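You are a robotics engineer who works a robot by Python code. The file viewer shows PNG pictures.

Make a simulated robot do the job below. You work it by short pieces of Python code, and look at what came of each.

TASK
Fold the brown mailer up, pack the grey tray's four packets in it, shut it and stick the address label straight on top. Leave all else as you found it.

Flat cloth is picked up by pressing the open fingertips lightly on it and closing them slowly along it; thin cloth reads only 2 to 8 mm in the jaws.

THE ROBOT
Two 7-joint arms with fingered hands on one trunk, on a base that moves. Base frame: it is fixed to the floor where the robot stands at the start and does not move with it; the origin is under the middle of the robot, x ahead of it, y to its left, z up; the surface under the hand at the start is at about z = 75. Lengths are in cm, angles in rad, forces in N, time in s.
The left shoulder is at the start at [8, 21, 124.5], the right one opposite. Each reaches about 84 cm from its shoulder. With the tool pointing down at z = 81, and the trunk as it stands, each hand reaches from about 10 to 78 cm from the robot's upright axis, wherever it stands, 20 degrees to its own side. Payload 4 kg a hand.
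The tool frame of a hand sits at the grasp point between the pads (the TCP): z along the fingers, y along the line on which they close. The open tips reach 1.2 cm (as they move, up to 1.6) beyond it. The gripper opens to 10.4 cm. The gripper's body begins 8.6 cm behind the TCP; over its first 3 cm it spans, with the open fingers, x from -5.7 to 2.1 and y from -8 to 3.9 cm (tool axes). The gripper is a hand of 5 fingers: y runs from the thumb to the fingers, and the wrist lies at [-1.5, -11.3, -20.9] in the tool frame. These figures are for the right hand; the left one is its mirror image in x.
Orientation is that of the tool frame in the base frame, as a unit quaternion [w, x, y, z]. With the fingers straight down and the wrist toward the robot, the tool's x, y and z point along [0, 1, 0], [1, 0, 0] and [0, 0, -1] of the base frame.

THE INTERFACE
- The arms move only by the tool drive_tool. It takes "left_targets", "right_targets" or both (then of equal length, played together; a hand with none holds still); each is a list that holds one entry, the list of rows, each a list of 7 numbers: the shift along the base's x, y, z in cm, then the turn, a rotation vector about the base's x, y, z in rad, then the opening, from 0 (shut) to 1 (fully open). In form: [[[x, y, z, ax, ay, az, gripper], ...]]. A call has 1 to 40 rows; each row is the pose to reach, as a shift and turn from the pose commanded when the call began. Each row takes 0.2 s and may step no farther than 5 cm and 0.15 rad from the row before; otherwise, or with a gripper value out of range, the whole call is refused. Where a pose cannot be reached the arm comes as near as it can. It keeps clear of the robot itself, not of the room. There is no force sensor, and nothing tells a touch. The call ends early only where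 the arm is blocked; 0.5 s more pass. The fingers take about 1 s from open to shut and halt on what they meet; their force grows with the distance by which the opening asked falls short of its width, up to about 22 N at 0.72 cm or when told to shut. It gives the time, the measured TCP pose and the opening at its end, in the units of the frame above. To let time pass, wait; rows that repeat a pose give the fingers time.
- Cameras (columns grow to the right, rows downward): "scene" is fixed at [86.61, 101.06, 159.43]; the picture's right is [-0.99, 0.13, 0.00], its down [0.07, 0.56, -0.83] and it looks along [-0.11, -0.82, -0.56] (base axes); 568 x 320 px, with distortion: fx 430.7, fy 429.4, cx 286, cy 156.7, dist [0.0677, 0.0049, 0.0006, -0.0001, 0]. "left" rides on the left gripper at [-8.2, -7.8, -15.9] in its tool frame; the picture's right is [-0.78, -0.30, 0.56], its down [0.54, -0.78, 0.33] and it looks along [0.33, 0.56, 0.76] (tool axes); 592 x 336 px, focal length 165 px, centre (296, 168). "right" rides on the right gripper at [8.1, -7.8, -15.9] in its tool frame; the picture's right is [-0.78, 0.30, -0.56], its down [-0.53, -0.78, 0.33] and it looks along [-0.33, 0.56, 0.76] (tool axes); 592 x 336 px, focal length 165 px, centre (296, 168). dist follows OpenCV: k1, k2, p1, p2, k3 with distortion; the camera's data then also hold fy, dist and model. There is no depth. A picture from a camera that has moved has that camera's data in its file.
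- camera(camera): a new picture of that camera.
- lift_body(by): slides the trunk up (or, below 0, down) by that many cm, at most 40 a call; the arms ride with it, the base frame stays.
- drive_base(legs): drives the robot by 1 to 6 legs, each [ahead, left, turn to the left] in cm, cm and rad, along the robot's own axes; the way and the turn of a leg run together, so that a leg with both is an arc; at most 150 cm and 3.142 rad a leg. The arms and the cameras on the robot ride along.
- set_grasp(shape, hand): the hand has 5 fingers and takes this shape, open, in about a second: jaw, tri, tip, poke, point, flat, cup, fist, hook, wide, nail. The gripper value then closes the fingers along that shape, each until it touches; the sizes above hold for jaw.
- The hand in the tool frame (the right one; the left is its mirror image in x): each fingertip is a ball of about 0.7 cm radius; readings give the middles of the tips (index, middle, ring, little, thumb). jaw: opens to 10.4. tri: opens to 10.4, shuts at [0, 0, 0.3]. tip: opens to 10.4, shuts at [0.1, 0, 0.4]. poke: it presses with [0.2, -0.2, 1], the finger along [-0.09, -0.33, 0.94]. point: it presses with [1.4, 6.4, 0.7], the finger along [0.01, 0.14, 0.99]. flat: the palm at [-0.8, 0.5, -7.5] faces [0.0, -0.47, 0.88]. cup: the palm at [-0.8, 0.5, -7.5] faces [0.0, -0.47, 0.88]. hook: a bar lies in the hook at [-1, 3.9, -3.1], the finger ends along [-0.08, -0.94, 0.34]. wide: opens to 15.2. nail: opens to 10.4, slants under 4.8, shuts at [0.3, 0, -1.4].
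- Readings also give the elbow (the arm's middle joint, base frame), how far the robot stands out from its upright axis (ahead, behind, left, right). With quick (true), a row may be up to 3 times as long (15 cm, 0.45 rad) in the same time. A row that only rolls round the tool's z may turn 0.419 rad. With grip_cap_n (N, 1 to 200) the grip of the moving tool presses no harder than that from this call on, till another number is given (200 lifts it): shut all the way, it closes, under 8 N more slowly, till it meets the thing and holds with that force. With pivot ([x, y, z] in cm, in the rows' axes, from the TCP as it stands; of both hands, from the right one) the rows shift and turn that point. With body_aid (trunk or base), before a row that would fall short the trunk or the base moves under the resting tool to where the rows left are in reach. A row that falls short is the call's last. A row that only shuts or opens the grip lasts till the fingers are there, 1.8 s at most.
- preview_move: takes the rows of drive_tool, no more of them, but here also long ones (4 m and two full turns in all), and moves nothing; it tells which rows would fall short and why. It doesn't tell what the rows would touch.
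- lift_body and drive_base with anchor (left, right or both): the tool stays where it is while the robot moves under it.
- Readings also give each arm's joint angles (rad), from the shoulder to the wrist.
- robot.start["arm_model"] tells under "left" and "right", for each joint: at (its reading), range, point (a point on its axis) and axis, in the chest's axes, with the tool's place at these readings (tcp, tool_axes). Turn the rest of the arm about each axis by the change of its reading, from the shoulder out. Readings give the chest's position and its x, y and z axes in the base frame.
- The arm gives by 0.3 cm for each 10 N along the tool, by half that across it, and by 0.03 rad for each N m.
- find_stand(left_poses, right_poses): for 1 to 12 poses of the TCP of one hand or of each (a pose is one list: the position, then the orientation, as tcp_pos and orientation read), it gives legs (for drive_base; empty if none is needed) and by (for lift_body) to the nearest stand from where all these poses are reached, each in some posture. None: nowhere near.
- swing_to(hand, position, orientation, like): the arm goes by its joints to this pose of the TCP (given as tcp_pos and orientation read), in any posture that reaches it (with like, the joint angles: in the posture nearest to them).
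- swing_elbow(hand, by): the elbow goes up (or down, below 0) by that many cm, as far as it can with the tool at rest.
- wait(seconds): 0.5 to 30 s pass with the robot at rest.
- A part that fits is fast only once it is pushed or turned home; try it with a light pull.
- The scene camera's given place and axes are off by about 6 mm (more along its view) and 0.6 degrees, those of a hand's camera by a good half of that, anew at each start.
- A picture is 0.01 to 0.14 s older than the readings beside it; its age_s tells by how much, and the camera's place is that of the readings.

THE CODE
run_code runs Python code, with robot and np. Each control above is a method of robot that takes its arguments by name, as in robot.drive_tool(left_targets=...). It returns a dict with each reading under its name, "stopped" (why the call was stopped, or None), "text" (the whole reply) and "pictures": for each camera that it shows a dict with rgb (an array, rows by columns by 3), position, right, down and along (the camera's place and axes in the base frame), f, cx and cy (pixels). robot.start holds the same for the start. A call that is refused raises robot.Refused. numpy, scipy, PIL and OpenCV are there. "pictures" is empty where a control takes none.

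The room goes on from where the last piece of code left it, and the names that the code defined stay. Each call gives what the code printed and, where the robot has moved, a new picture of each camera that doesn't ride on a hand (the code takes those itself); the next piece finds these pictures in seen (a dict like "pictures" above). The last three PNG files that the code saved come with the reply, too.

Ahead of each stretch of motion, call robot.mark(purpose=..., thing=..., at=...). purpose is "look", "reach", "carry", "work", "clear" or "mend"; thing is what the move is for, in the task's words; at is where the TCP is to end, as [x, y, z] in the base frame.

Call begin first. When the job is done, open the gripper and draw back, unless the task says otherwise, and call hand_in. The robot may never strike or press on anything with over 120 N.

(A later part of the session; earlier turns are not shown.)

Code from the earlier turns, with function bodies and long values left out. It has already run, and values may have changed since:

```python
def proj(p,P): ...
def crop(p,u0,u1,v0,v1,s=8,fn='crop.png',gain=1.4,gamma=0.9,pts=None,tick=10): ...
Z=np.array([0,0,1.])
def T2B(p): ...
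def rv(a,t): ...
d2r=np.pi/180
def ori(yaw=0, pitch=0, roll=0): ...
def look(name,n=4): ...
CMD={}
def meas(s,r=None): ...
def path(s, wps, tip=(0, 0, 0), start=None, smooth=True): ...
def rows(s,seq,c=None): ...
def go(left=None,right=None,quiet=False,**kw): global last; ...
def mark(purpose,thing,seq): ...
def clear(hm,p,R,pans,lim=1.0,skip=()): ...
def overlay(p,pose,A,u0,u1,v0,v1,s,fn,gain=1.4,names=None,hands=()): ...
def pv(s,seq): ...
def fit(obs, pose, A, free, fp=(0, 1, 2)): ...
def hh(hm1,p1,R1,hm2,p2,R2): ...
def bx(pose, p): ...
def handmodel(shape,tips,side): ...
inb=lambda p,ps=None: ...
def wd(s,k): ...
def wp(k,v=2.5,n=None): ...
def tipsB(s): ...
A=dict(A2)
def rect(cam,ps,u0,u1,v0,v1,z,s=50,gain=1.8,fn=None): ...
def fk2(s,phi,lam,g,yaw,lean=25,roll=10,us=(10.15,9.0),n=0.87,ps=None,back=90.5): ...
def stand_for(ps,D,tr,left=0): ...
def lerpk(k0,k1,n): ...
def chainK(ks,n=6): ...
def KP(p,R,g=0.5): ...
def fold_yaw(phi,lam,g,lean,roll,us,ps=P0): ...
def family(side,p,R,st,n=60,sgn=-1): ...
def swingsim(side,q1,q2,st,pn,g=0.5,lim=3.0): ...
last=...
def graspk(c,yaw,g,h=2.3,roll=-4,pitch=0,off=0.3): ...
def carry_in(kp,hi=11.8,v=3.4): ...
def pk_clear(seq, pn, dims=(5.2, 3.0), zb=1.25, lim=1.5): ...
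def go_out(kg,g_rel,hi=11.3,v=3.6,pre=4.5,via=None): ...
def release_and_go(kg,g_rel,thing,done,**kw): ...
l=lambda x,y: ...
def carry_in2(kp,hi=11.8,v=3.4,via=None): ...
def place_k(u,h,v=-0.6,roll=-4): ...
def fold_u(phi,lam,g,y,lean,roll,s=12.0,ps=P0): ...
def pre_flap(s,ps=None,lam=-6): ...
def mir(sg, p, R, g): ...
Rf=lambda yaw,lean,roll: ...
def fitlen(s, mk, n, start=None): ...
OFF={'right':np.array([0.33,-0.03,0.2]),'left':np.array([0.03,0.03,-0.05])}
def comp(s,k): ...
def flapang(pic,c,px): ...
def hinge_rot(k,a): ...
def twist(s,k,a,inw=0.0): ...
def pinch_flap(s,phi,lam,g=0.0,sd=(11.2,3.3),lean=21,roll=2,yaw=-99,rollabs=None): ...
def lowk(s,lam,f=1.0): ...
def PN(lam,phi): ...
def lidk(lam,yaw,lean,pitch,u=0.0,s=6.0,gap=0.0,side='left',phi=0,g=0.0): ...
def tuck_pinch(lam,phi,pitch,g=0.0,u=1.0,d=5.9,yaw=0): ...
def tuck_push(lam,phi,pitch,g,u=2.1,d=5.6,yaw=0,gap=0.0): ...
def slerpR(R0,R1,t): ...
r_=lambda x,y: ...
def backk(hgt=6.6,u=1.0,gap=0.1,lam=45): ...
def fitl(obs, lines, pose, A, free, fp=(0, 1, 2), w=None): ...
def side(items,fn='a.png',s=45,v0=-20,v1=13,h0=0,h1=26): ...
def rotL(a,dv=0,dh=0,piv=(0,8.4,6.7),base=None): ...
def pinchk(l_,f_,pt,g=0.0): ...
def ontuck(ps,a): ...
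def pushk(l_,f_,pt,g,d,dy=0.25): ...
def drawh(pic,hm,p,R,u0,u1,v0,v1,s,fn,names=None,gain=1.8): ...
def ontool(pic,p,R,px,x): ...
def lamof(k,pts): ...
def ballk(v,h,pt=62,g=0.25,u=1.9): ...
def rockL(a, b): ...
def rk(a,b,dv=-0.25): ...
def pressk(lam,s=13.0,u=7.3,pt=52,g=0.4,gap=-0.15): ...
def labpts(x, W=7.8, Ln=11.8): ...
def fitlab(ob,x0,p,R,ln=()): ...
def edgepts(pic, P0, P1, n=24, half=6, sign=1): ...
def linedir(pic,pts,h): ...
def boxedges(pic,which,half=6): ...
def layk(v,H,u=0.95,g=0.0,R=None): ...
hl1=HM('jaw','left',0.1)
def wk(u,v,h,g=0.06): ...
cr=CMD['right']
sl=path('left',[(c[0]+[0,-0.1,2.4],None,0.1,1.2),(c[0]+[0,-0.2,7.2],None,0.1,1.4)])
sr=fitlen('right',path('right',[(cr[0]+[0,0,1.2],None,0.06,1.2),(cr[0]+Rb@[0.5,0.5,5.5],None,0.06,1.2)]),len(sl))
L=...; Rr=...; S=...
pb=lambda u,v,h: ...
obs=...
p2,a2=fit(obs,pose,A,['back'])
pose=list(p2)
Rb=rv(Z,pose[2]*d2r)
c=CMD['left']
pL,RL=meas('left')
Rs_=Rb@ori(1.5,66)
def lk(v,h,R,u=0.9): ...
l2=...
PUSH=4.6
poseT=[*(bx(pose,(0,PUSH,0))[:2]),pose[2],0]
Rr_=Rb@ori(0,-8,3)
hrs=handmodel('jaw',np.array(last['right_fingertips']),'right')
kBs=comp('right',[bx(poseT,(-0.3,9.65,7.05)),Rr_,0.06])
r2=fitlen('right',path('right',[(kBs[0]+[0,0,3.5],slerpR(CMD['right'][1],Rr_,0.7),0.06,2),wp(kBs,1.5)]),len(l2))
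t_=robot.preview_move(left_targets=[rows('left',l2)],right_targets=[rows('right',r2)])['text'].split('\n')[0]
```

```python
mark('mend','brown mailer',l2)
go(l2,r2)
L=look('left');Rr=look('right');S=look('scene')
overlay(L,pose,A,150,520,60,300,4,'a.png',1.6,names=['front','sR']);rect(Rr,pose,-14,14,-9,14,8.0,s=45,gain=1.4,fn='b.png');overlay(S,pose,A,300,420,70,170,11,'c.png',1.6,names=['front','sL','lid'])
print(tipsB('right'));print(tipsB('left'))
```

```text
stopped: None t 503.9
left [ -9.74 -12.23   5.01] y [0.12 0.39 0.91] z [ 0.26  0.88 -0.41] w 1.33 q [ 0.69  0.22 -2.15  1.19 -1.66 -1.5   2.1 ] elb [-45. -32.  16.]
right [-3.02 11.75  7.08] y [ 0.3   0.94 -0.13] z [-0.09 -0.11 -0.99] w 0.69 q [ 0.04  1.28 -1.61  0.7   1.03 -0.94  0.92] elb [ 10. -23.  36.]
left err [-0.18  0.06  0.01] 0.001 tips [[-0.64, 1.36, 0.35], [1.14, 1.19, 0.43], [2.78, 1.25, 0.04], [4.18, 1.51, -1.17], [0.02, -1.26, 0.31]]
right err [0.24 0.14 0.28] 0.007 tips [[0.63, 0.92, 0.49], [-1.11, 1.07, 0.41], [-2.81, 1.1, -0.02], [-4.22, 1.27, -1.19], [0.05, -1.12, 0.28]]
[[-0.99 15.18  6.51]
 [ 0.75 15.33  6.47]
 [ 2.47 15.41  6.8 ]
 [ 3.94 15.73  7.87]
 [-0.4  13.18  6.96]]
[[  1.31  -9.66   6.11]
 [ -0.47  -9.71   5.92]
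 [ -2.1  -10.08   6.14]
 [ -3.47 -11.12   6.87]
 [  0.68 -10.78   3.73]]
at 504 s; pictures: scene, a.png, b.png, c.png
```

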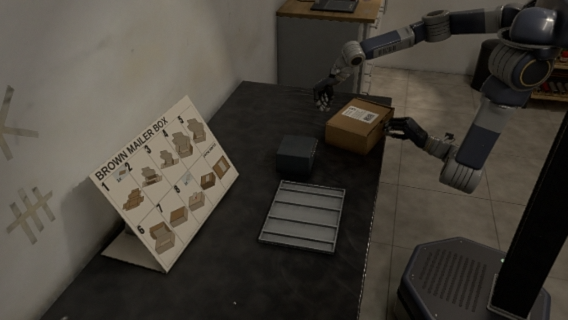

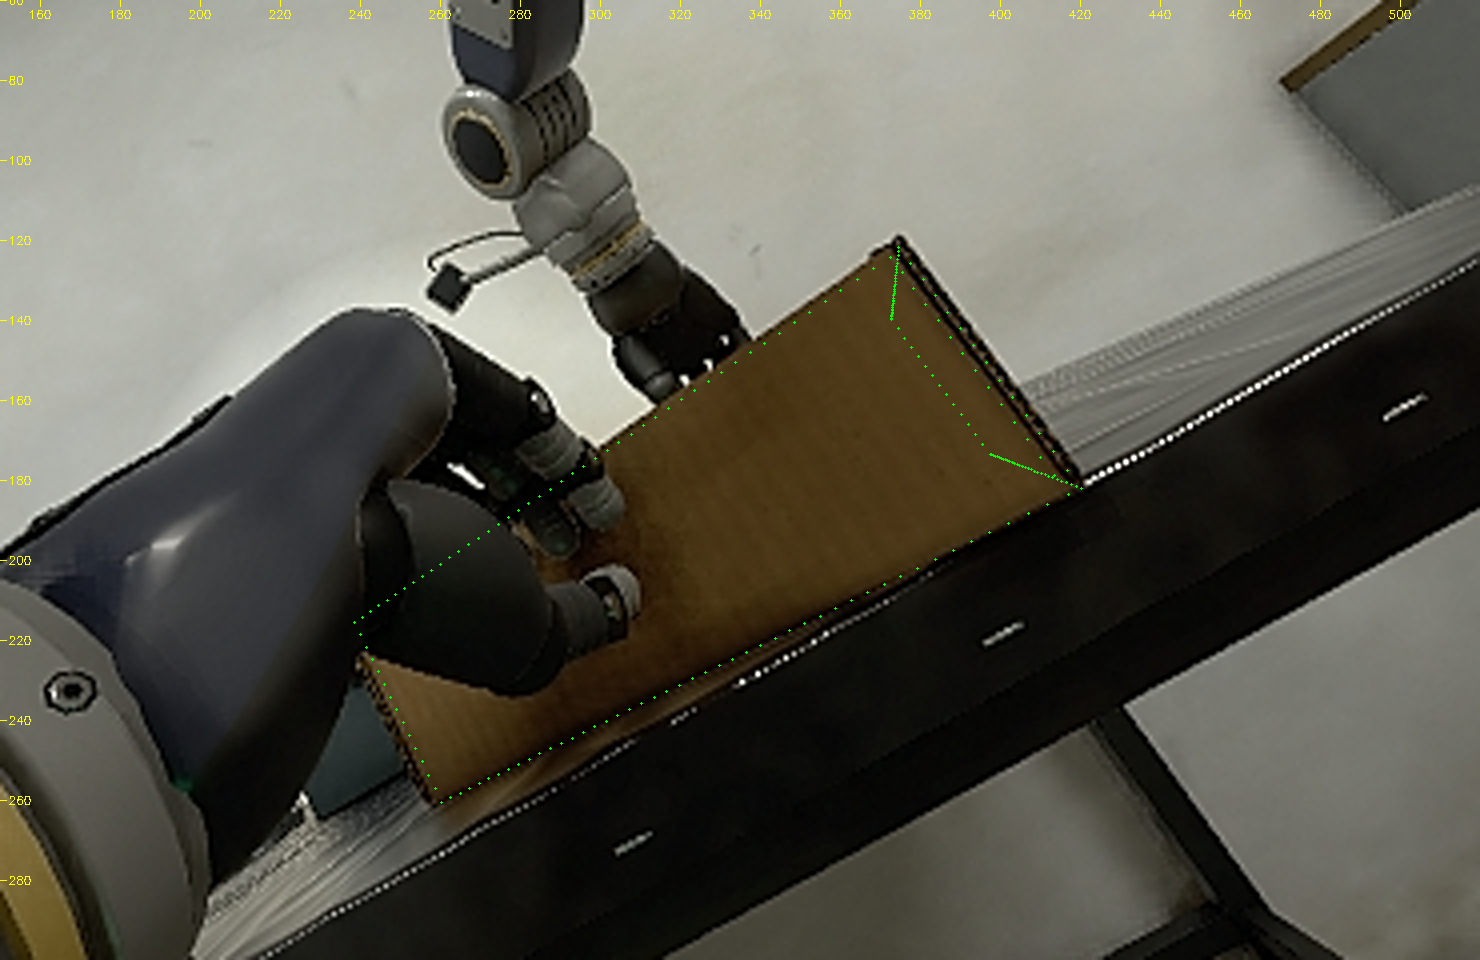

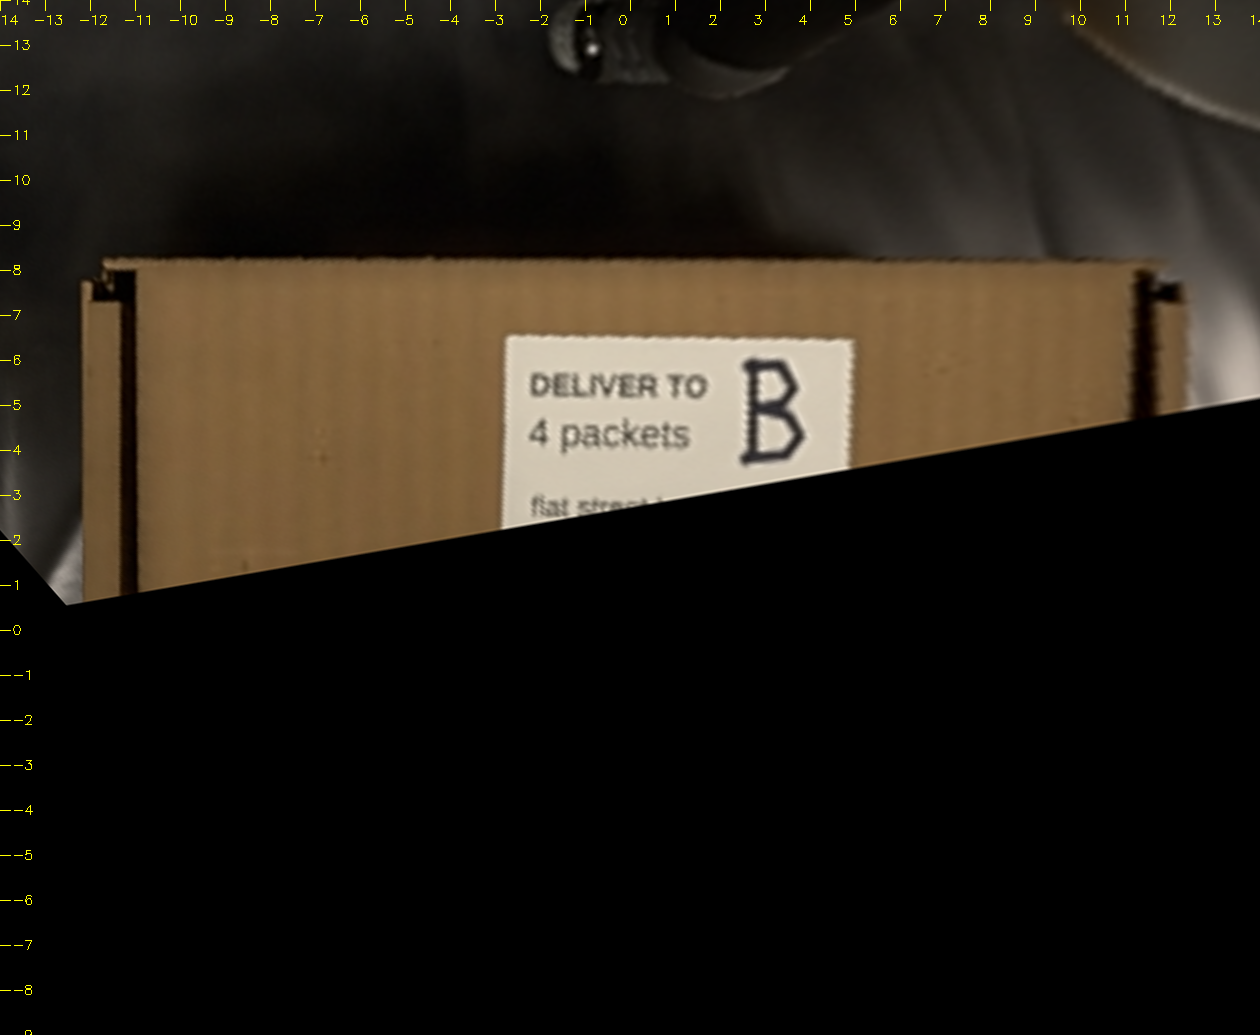

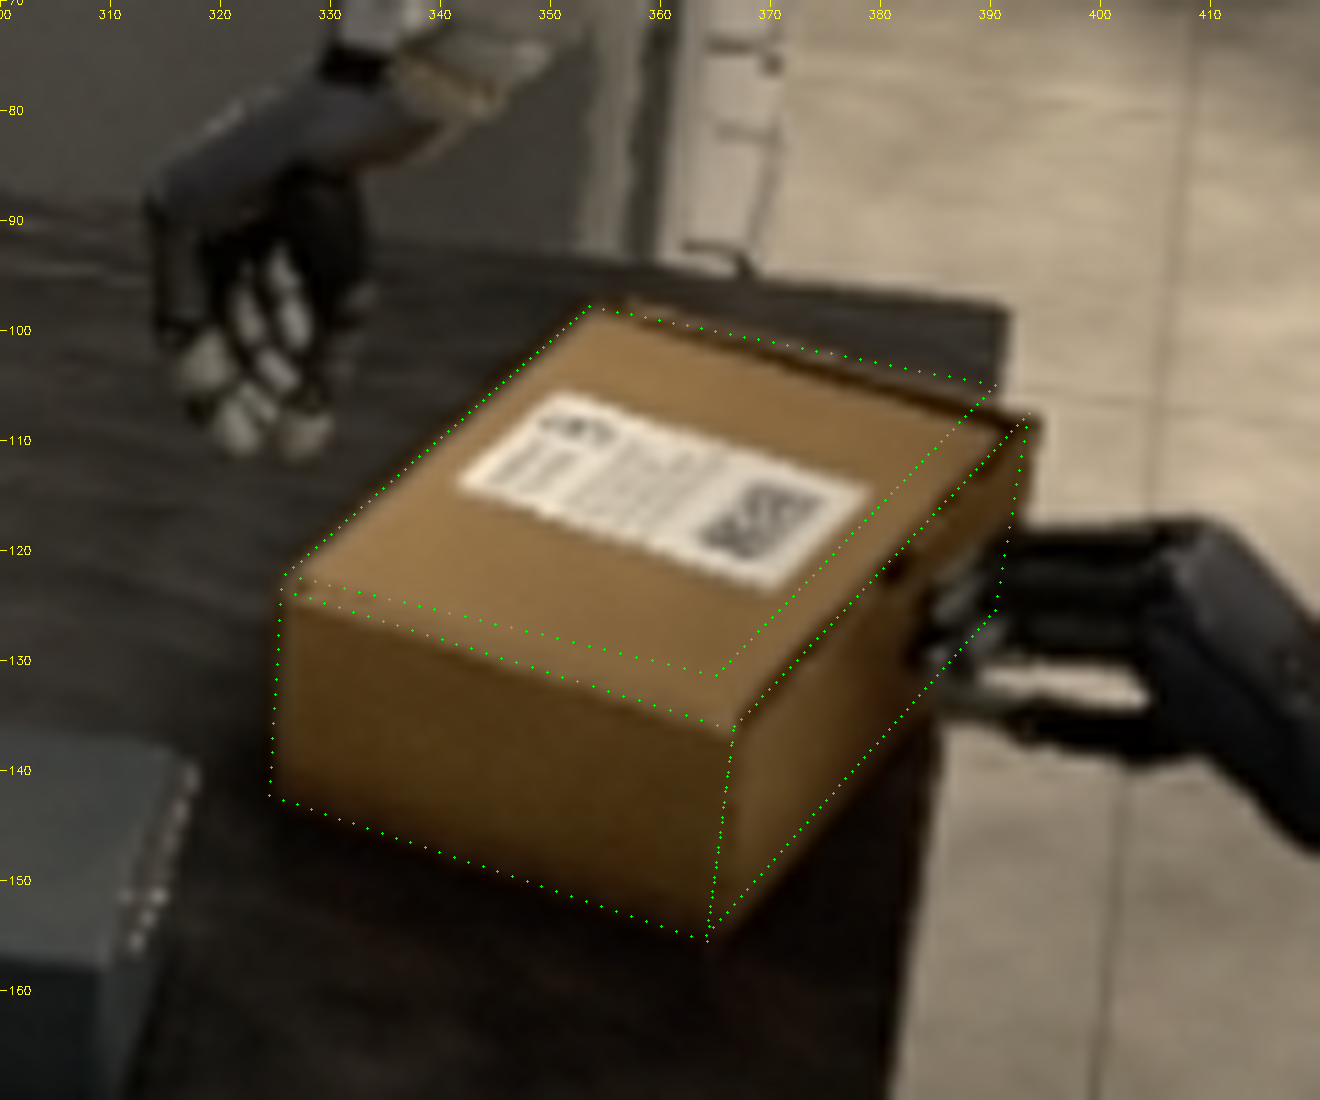

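```python
c=CMD['left']
sl=path('left',[(c[0]+Rb@[0,1.2,0],None,0.1,1.0),(c[0]+Rb@[0,4.8,0],None,0.1,1.2),(c[0]+Rb@[0,6.0,0],None,0.1,0.5)])
t_=pv('left',sl);print(len(sl),t_)
if t_.startswith('every'):
    mark('mend','brown mailer',sl)
    go(sl,None)
    pose=list(poseT)
    L=look('left');Rr=look('right');S=look('scene')
    overlay(L,pose,A,150,520,60,300,4,'a.png',1.6,names=['front','sR']);rect(Rr,pose,-14,14,-9,11,8.0,s=50,gain=1.4,fn='b.png');crop(S,300,420,70,170,s=11,fn='c.png',gain=1.6)
    print(tipsB('right'));print(tipsB('left'))
```

```text
7 every row is in reach
stopped: None t 505.9
left [-7.65 -6.74  5.02] y [0.11 0.39 0.91] z [ 0.26  0.88 -0.4 ] w 1.15 q [ 0.41  0.16 -1.6   1.09 -1.83 -1.27  2.17] elb [-43. -35.  15.]
right [-2.9  11.92  7.12] y [ 0.31  0.94 -0.14] z [-0.09 -0.12 -0.99] w 0.41 q [ 0.03  1.28 -1.61  0.69  1.04 -0.94  0.91] elb [ 11. -23.  36.]
left err [ 0.05 -0.16  0.02] 0.002 tips [[-0.64, 0.98, 0.39], [0.95, 1.05, 0.42], [2.78, 1.25, 0.04], [4.18, 1.51, -1.17], [0.02, -1.26, 0.31]]
right err [0.36 0.31 0.32] 0.007 tips [[0.63, 0.92, 0.49], [-1.11, 1.07, 0.41], [-2.81, 1.1, -0.02], [-4.22, 1.27, -1.19], [0.02, -0.91, 0.34]]
[[-0.92 10.78  6.54]
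 [ 0.82 10.93  6.51]
 [ 2.54 11.01  6.85]
 [ 4.   11.33  7.91]
 [-0.31  8.98  6.91]]
[[ 1.61 -8.52  5.76]
 [ 0.01 -8.51  5.81]
 [-1.81 -8.82  6.14]
 [-3.18 -9.86  6.87]
 [ 0.97 -9.52  3.74]]
at 506 s; pictures: scene, a.png, b.png, c.png
```

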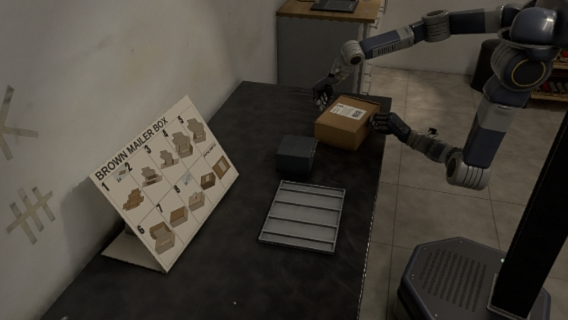

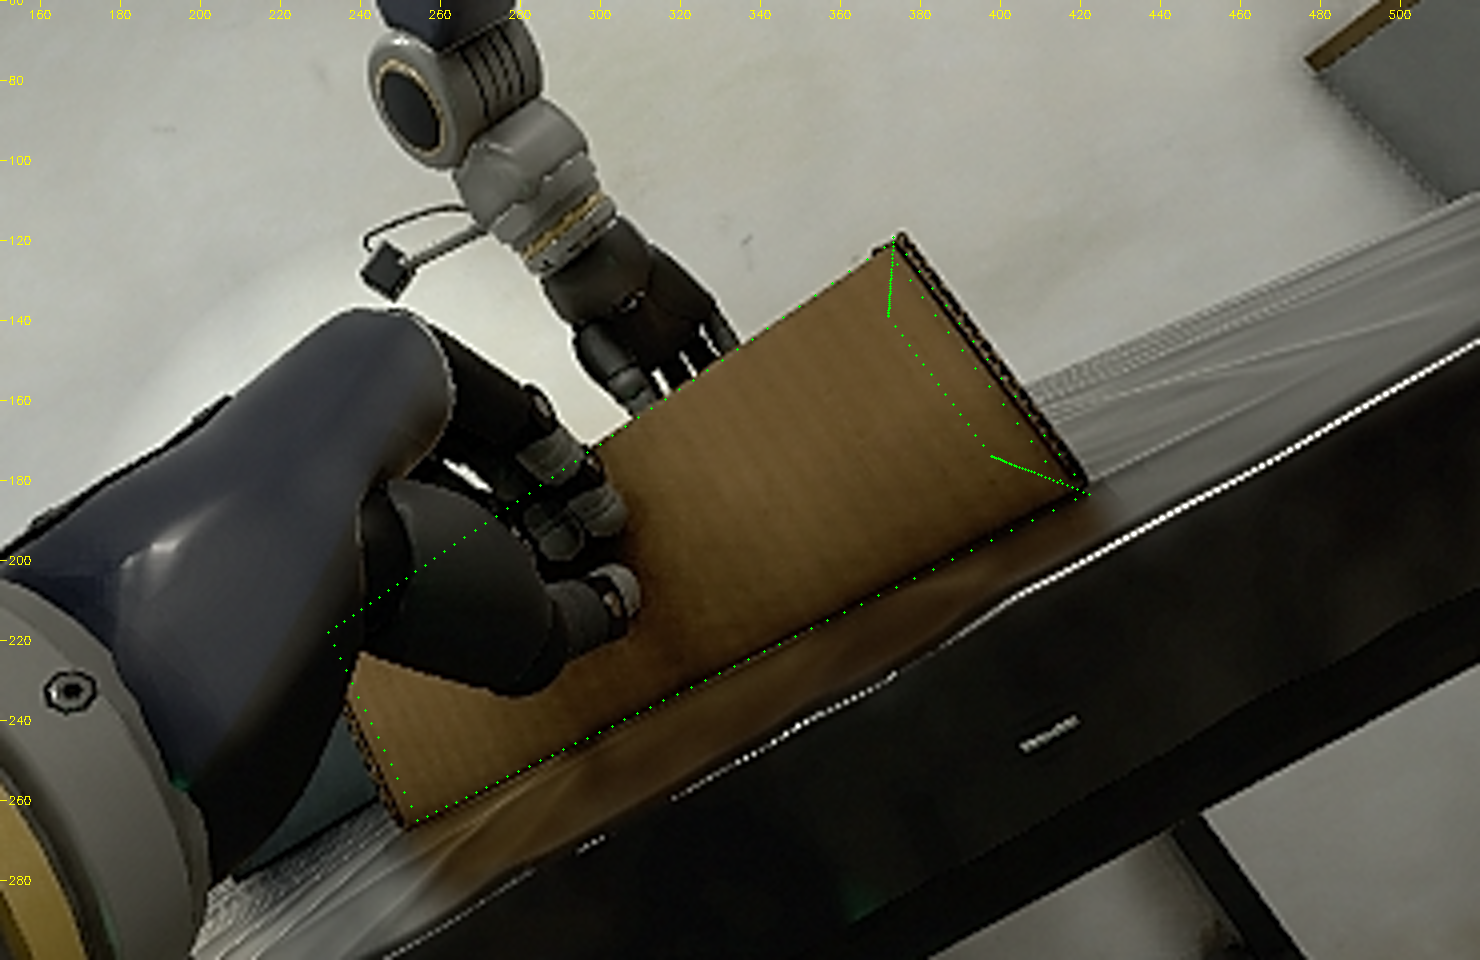

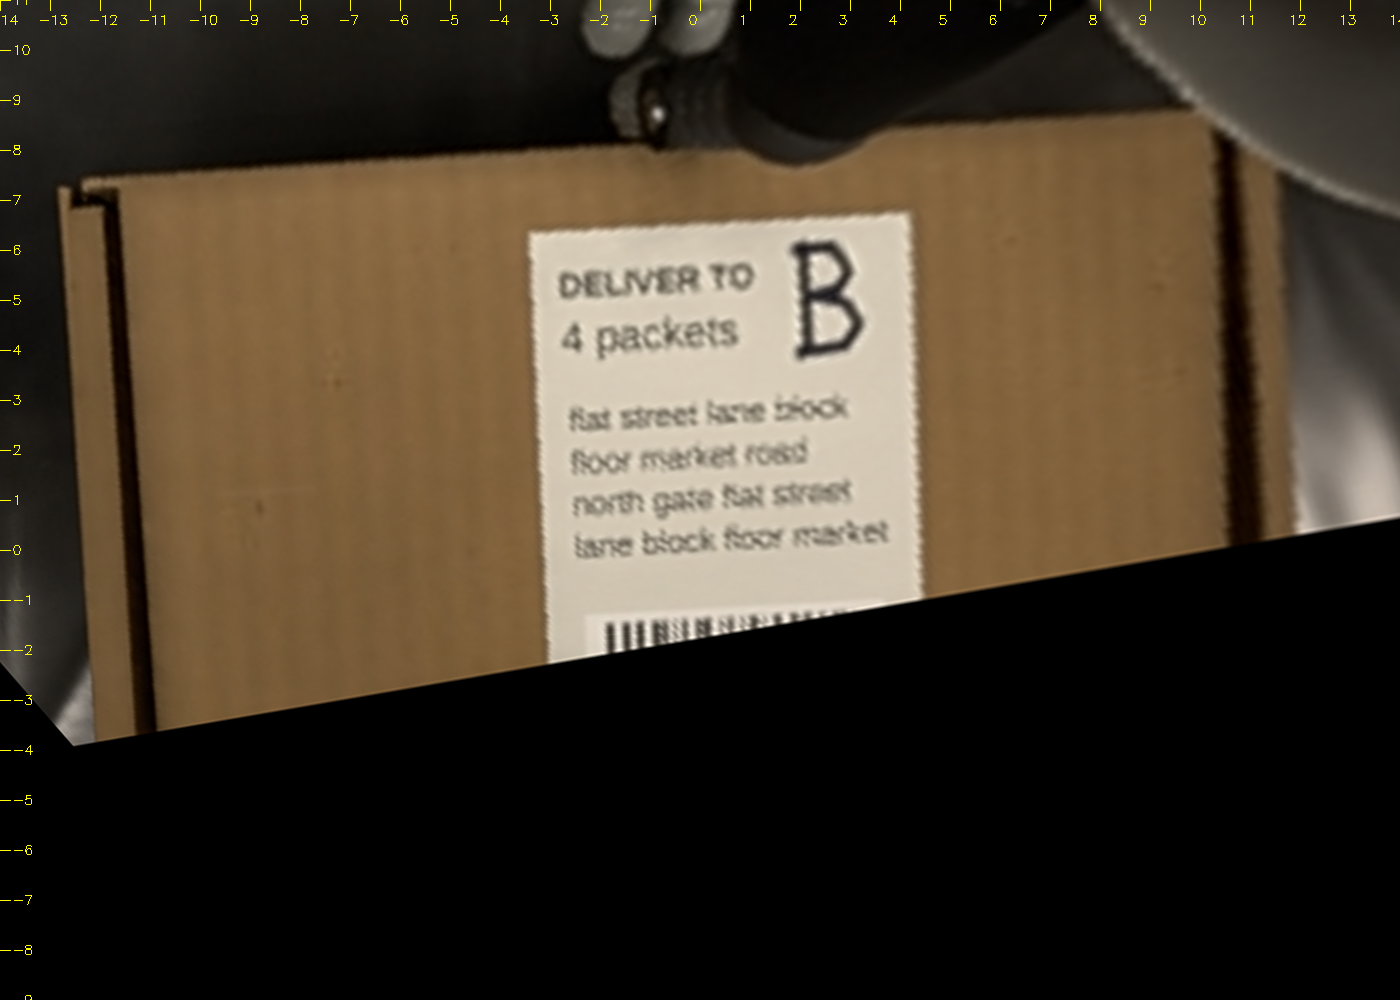

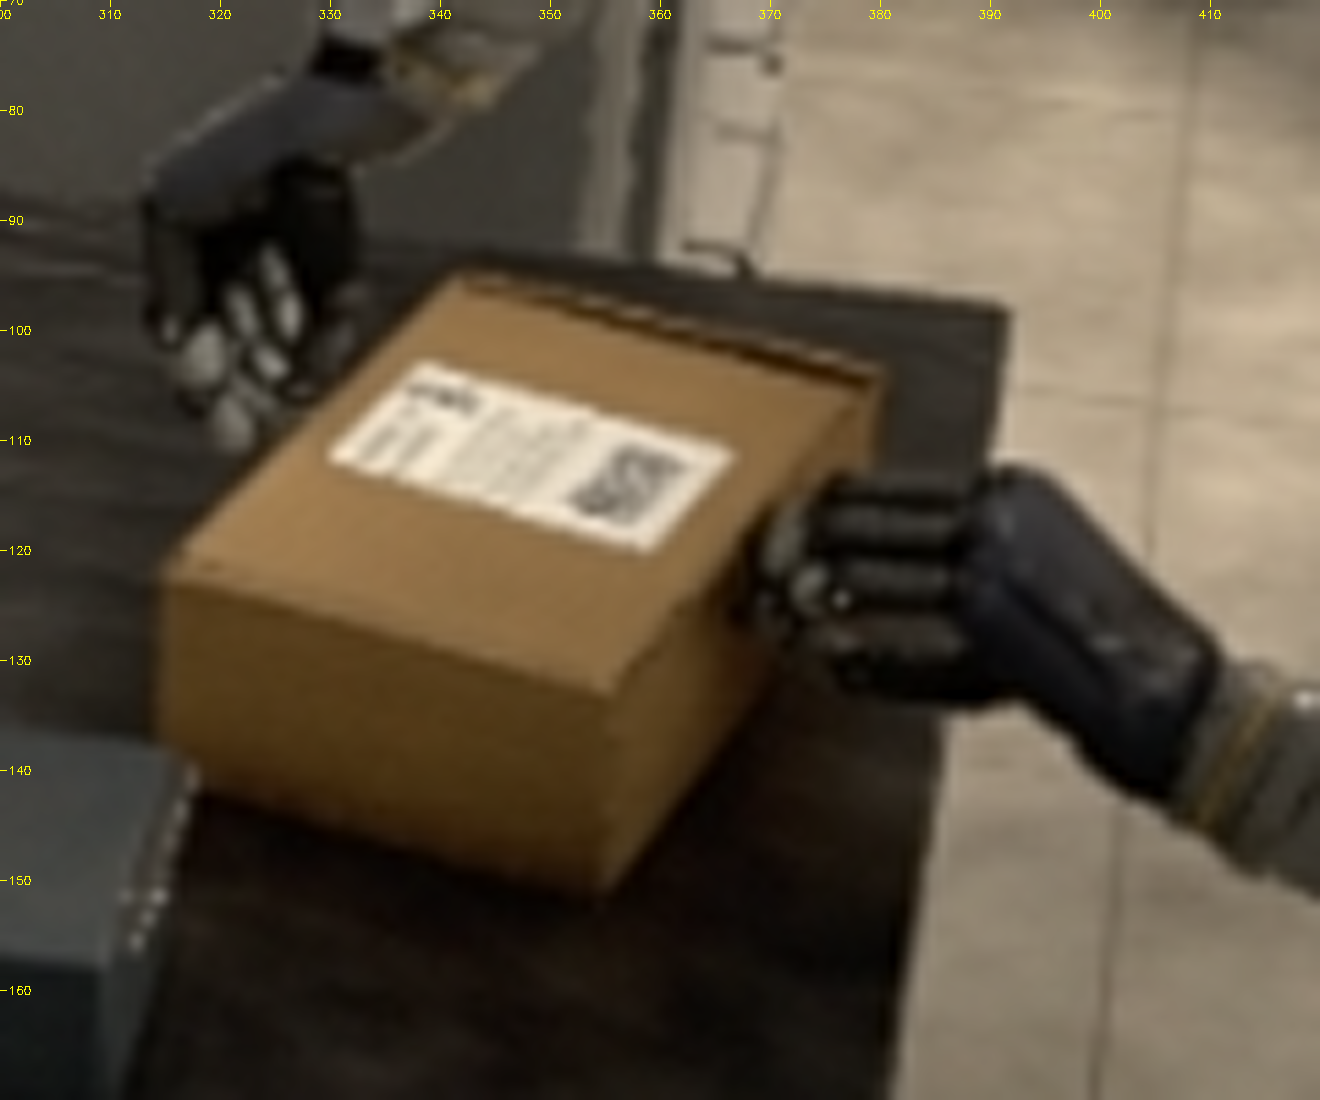

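```python
c=CMD['right']
pose=[*(bx(pose,(-0.05,0.25,0))[:2]),pose[2]+3.5,0];Rb=rv(Z,pose[2]*d2r);A['back']=90
sr=path('right',[(c[0]+Rb@[0,-0.75,0],None,0.06,0.3)])
mark('mend','brown mailer',sr)
go(None,sr)
L=look('left');Rr=look('right');S=look('scene')
rect(Rr,pose,-14,14,-5,11,8.0,s=50,gain=1.4,fn='b.png');overlay(S,pose,A,300,420,70,170,11,'c.png',1.6,names=['front','sL','sR'])
print(tipsB('right'));print(tipsB('left'))
```

```text
stopped: None t 507.0
left [-7.8  -6.95  5.  ] y [0.11 0.39 0.91] z [ 0.26  0.88 -0.4 ] w 1.11 q [ 0.42  0.16 -1.61  1.1  -1.84 -1.27  2.17] elb [-43. -35.  15.]
right [-2.98 11.34  7.27] y [ 0.31  0.94 -0.14] z [-0.09 -0.11 -0.99] w 0.46 q [ 0.05  1.28 -1.61  0.74  1.02 -0.95  0.94] elb [ 12. -23.  37.]
left err [-0.09 -0.36  0.  ] 0.002 tips [[-0.57, 1.13, 0.39], [1.15, 1.15, 0.44], [2.78, 1.25, 0.04], [4.18, 1.51, -1.17], [0.02, -1.26, 0.31]]
right err [0.47 0.45 0.47] 0.007 tips [[0.63, 0.92, 0.49], [-1.11, 1.07, 0.41], [-2.81, 1.1, -0.02], [-4.22, 1.27, -1.19], [-0.03, -0.57, 0.2]]
[[-0.16  9.98  6.69]
 [ 1.59 10.02  6.66]
 [ 3.31  9.99  7.  ]
 [ 4.79 10.22  8.06]
 [ 0.42  8.5   7.15]]
[[  0.96  -9.02   5.88]
 [ -0.76  -8.91   5.87]
 [ -2.4   -9.18   6.12]
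 [ -3.83 -10.13   6.85]
 [  0.34 -10.04   3.72]]
at 507 s; pictures: scene, b.png, c.png
```

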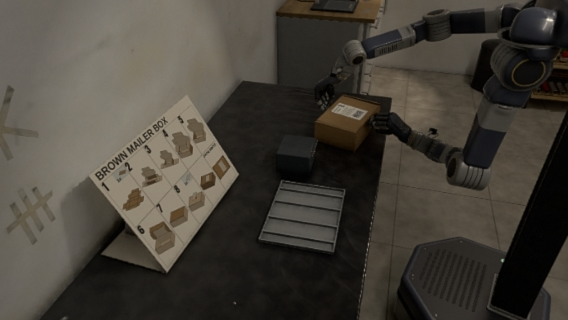

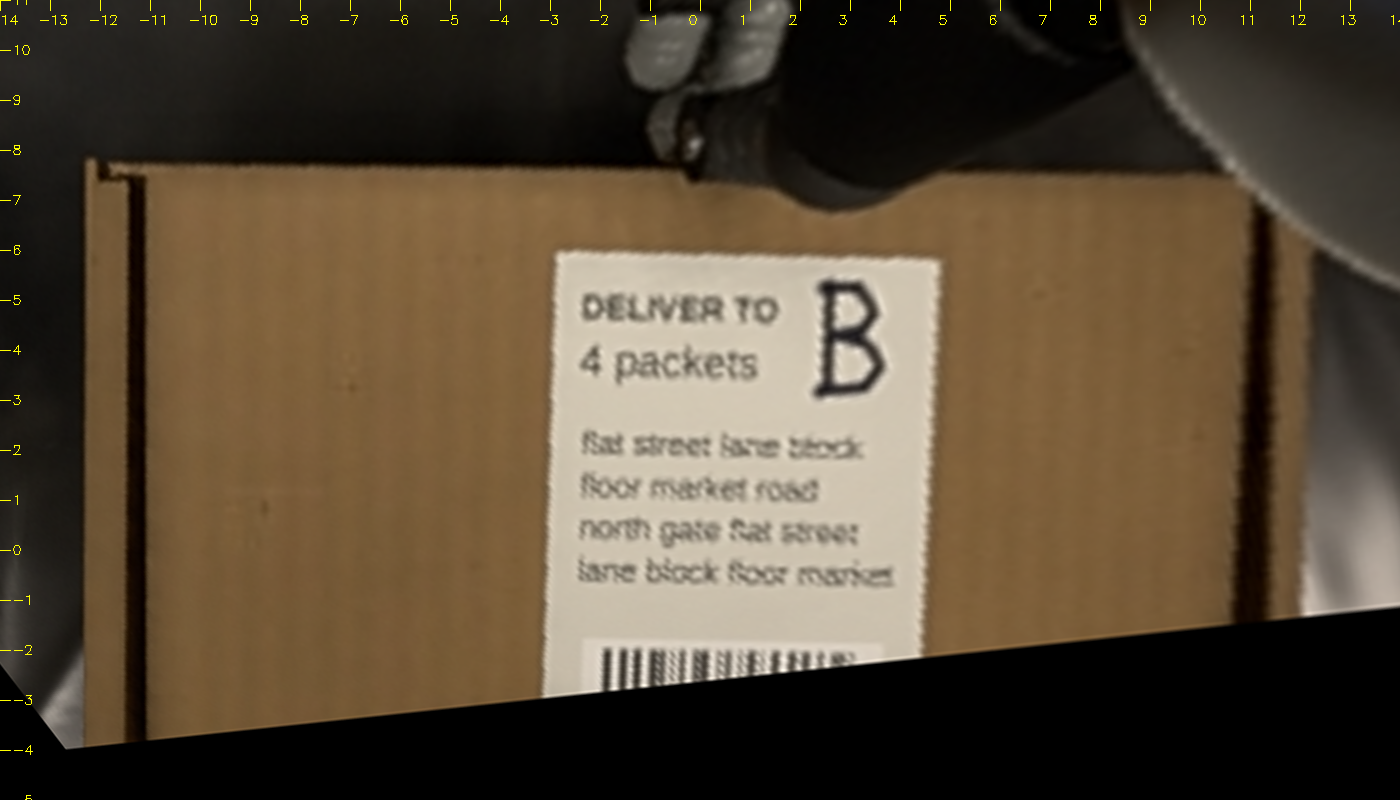

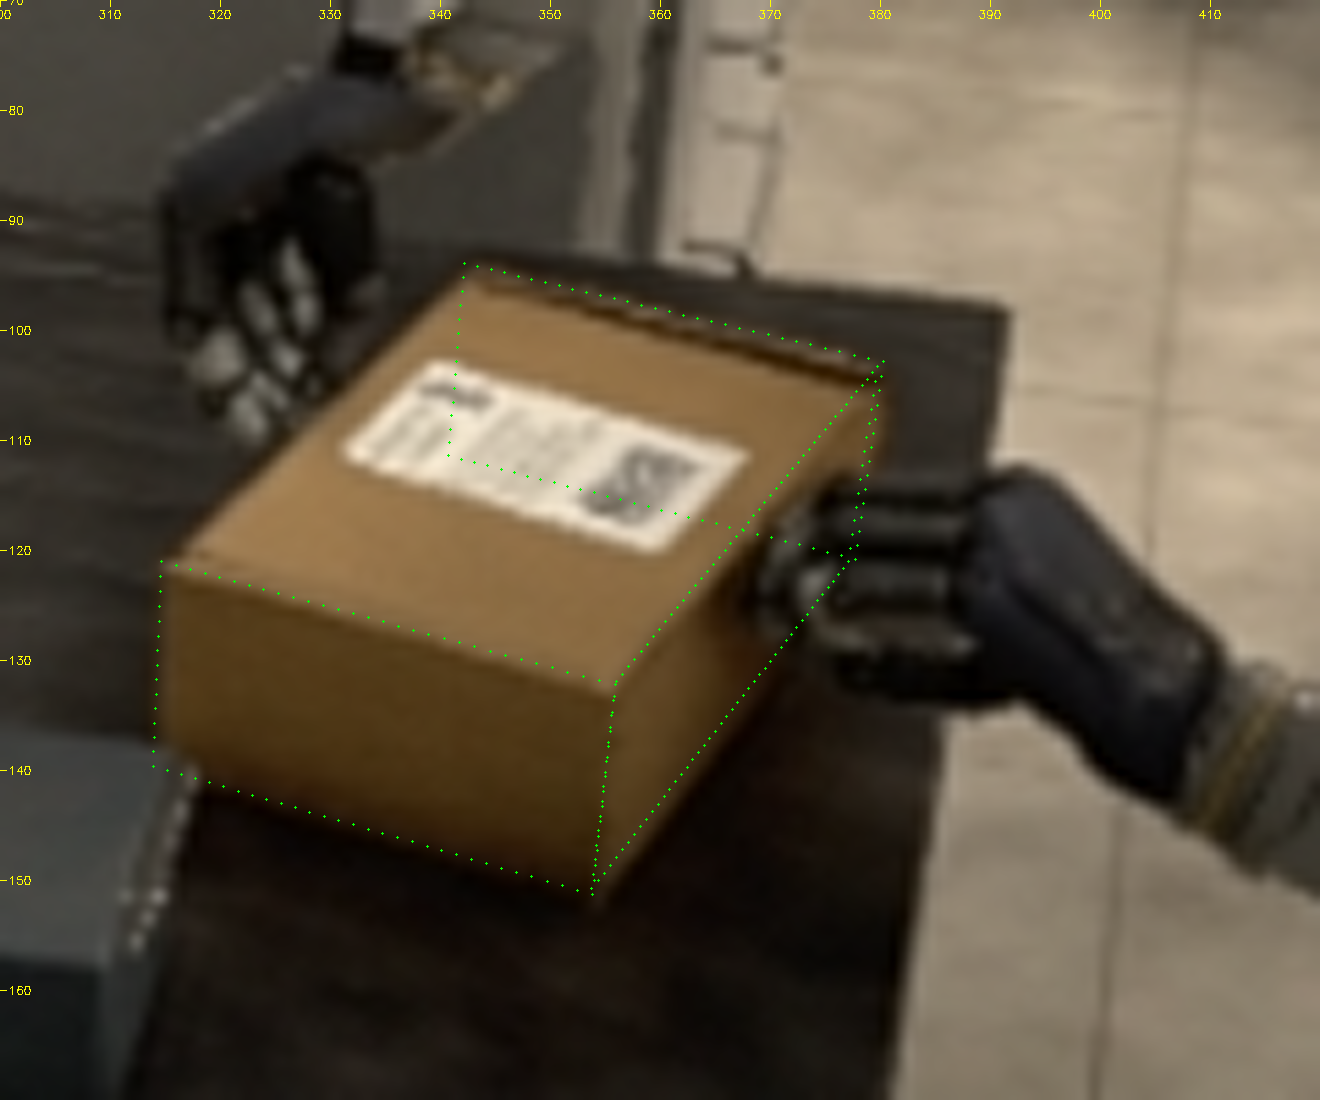

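```python
pose=[*(bx(pose,(-0.05,0.0,0))[:2]),pose[2]-0.3,0];Rb=rv(Z,pose[2]*d2r)
Rw=Rb@ori(0,4,4);OFF['right']=np.array([0.25,0.05,0.25])
c=CMD['right']
s1=path('right',[(c[0]+Rb@[0,1.5,0.6],None,0.06,0.9),(c[0]+Rb@[-0.2,1.2,3.8],slerpR(c[1],Rw,0.3),0.06,1.8),wp(wk(-0.9,7.2,11.6),2.0),wp(wk(-1.2,4.6,10.6),1.8),wp(wk(-1.2,4.2,8.95),0.9)])
s2=path('right',[wp(wk(-1.2,-4.0,8.75),1.5)],start=s1[-1])
sr=s1+s2
pL,RL=meas('left')
for i,k in enumerate(sr): print(i,inb(k[0]+OFF['right']).round(1),clear(hrs,k[0]+OFF['right'],k[1],PN(90,90),0.8),hh(hrs,k[0],k[1],hl1,pL,RL))
t_=pv('right',sr);print(t_)
if t_.startswith('every'):
    mark('work','address label',sr)
    go(None,sr)
    L=look('left');Rr=look('right');S=look('scene')
    rect(Rr,pose,-14,14,-10,10,8.0,s=50,gain=1.4,fn='b.png');overlay(S,pose,A,300,420,70,170,11,'c.png',1.6,names=['front','sL','sR'])
    print(tipsB('right'));print(tipsB('left'))
```

```text
0 [0.3 9.7 7.2] ['back-thumb 0.1', 'lid-thumb 0.1'] wrist/middle 15.8
1 [ 0.3 10.1  7.7] ['back-thumb 0.5', 'lid-thumb 0.5'] wrist/middle 16.4
2 [ 0.3 10.   9.5] [] thumb/middle 16.6
3 [ 0.1  9.7 11. ] [] thumb/middle 16.6
4 [-0.7  7.9 11.5] [] thumb/middle 14.8
5 [-1.1  6.  11.4] [] thumb/middle 12.9
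6 [-1.2  4.6 10.6] [] thumb/middle 11.3
7 [-1.2  4.3  9.8] ['lid-middle 0.7'] thumb/middle 10.8
8 [-1.2  4.2  9. ] ['lid-middle -0.2'] wrist/middle 10.2
9 [-1.2  2.8  8.9] ['lid-middle -0.2'] thumb/middle 9.1
10 [-1.2  1.5  8.9] ['lid-middle -0.2'] thumb/middle 7.8
11 [-1.2  0.1  8.8] ['lid-middle -0.3'] thumb/middle 6.5
12 [-1.2 -1.3  8.8] ['lid-middle -0.3'] thumb/middle 5.2
13 [-1.2 -2.6  8.8] ['lid-middle -0.3'] thumb/middle 3.9
14 [-1.2 -4.   8.8] ['lid-middle -0.4'] thumb/middle 2.7
every row is in reach
EXTRA ['stopped in row 13 (right hand): the arm was blocked; the commanded pose is now the measured one']
STOPPED clock: 510.1
left_tcp_pos: [34.94, -26.89, 79.82]
left_orientation: [0.498, 0.751, 0.361, 0.24]
left_gripper_width: 1.05
left_shape: jaw
left_fingertips: [[-0.62, 1.17, 0.4], [1.11, 0.92, 0.28], [2.83, 1.34, -0.01], [4.18, 1.51, -1.17], [0.02, -1.26, 0.31]]
left_joint angles: [0.377, 0.112, -1.613, 1.082, -1.862, -1.347, 2.157]
left_elbow: [24.9, 15.78, 90.18]
right_tcp_pos: [49.53, -35.86, 86.69]
right_orientation: [0.049, 0.903, 0.422, 0.061]
right_gripper_width: 0.66
right_shape: jaw
right_fingertips: [[0.63, 0.92, 0.49], [-1.15, 0.91, 0.32], [-2.71, 0.92, -0.1], [-4.22, 1.27, -1.19], [0.41, -0.23, 0.06]]
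right_joint angles: [0.272, 1.299, -1.74, 1.314, 0.55, -1.044, 1.457]
right_elbow: [
stopped: stopped in row 13 (right hand): the arm was blocked; the commanded pose is now the measured one t 510.1
left [-7.46 -9.95  4.82] y [0.11 0.37 0.92] z [ 0.25  0.89 -0.39] w 1.05 q [ 0.38  0.11 -1.61  1.08 -1.86 -1.35  2.16] elb [-43. -36.  15.]
right [-4.79  6.97 11.69] y [0.3  0.94 0.14] z [-0.02  0.15 -0.99] w 0.66 q [ 0.27  1.3  -1.74  1.31  0.55 -1.04  1.46] elb [ 17. -26.  37.]
left err [ 0.25 -3.36 -0.18] 0.022 tips [[-0.62, 1.17, 0.4], [1.11, 0.92, 0.28], [2.83, 1.34, -0.01], [4.18, 1.51, -1.17], [0.02, -1.26, 0.31]]
right err [3.38 7.92 3.19] 0.083 tips [[0.63, 0.92, 0.49], [-1.15, 0.91, 0.32], [-2.71, 0.92, -0.1], [-4.22, 1.27, -1.19], [0.41, -0.23, 0.06]]
[[-0.81  5.41 11.38]
 [ 0.98  5.31 11.42]
 [ 2.56  5.2  11.73]
 [ 4.15  5.34 12.75]
 [-0.62  4.21 11.63]]
[[  2.2  -11.82   5.74]
 [  0.46 -11.99   5.56]
 [ -1.26 -12.06   6.06]
 [ -2.63 -13.03   6.67]
 [  1.54 -12.83   3.54]]
at 510 s; pictures: scene, b.png, c.png
```

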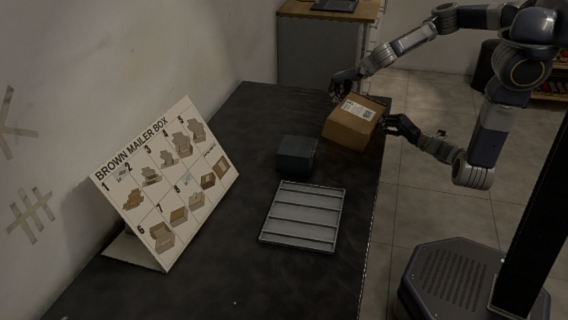

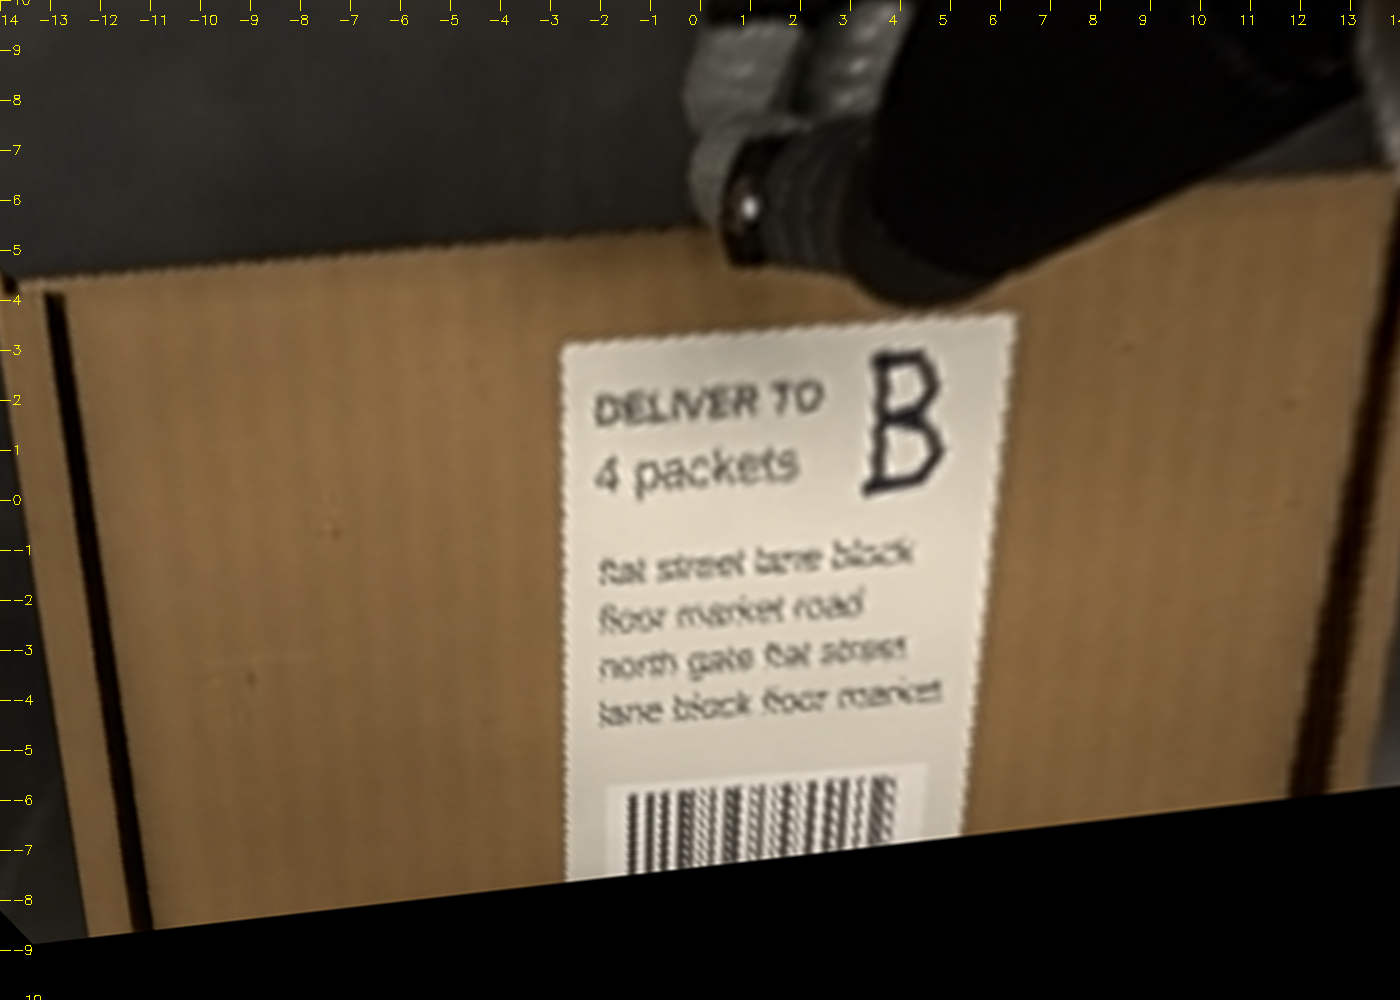

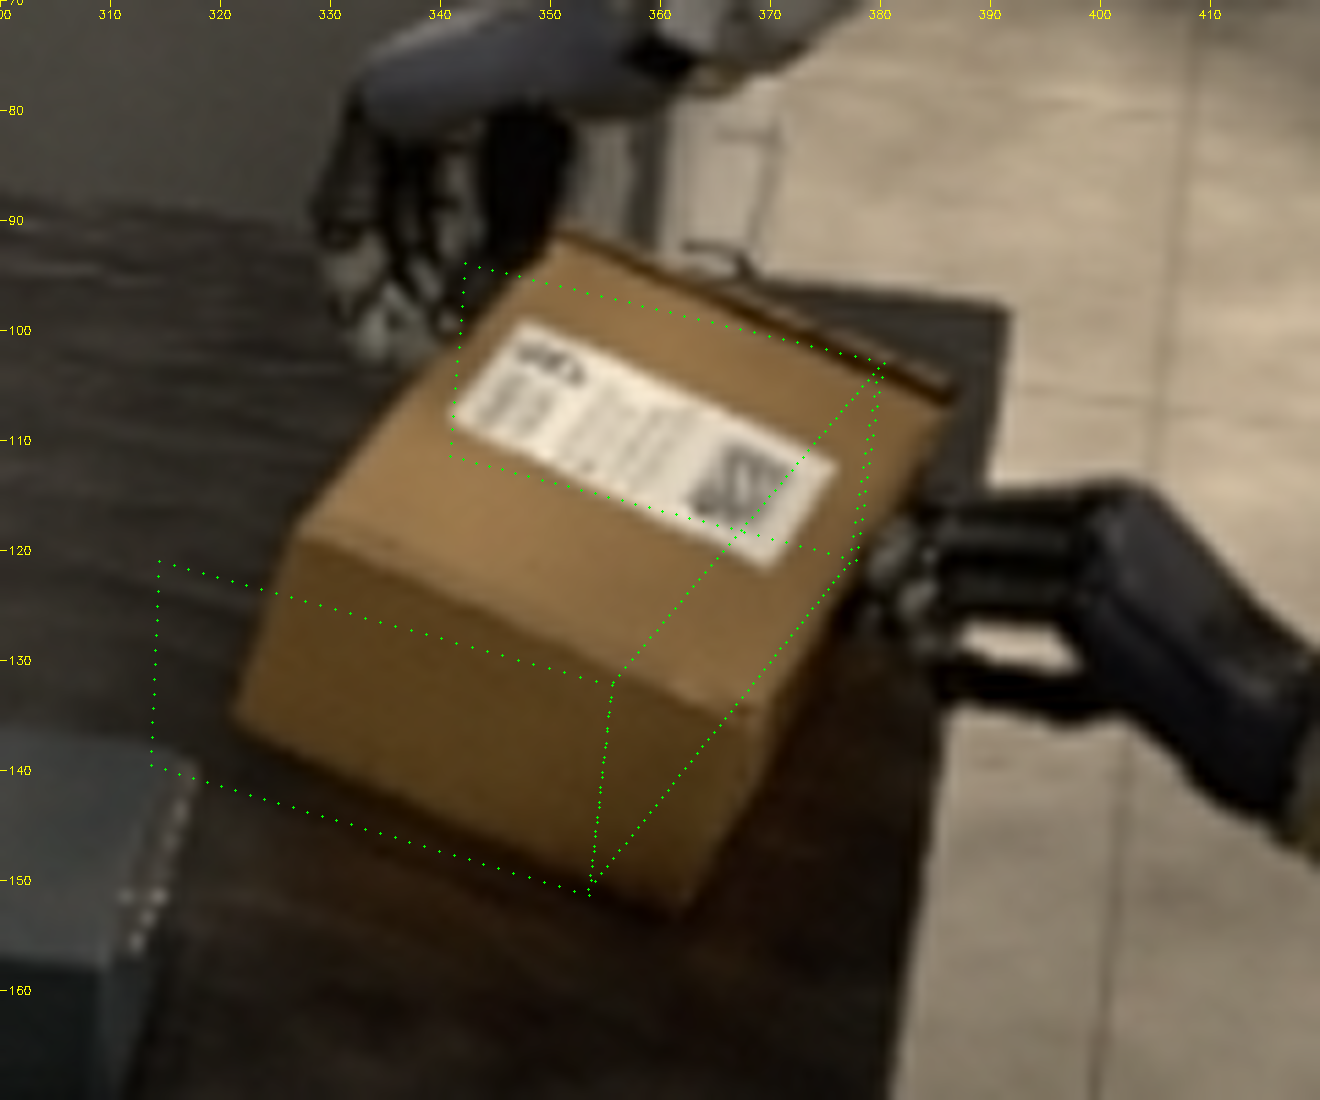

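```python
print(last['text'][-900:])
print(inb(CMD['right'][0]).round(2),inb(meas('right')[0]).round(2),inb(CMD['left'][0]).round(2),inb(meas('left')[0]).round(2))
crop(L,150,520,60,336,s=4,fn='a.png',gain=1.7);crop(Rr,0,450,100,336,s=3,fn='b.png',gain=1.5);crop(S,310,410,70,170,s=13,fn='c.png',gain=1.8)
```

```text
7], [0.02, -1.26, 0.31]]
left_joint angles: [0.377, 0.112, -1.613, 1.082, -1.862, -1.347, 2.157]
left_elbow: [24.9, 15.78, 90.18]
right_tcp_pos: [49.53, -35.86, 86.69]
right_orientation: [0.049, 0.903, 0.422, 0.061]
right_gripper_width: 0.66
right_shape: jaw
right_fingertips: [[0.63, 0.92, 0.49], [-1.15, 0.91, 0.32], [-2.71, 0.92, -0.1], [-4.22, 1.27, -1.19], [0.41, -0.23, 0.06]]
right_joint angles: [0.272, 1.299, -1.74, 1.314, 0.55, -1.044, 1.457]
right_elbow: [10.69, -43.14, 111.9]
right joints allow a turn about the tool's z of: [1.745, -0.698]
trunk travel left (down, up): [-57.4, 26.6]
robot x, y, heading: [1.64, 3.03, -0.665]
stands out: [66.2, 27.0, 31.4, 37.3]
chest position: [1.89, 2.77, 119.87]
chest axes: [[0.7875, -0.6163, -0.0026], [0.6163, 0.7875, 0.0003], [0.0019, -0.0018, 1.0]]
stopped in row 13 (right hand): the arm was blocked; the commanded pose is now the measured one
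[-1.43 -4.11  8.5 ] [-0.19  4.41 11.69] [ 0.46 -9.44  5.  ] [  1.56 -12.63   4.82]
at 510 s; pictures: a.png, b.png, c.png
```

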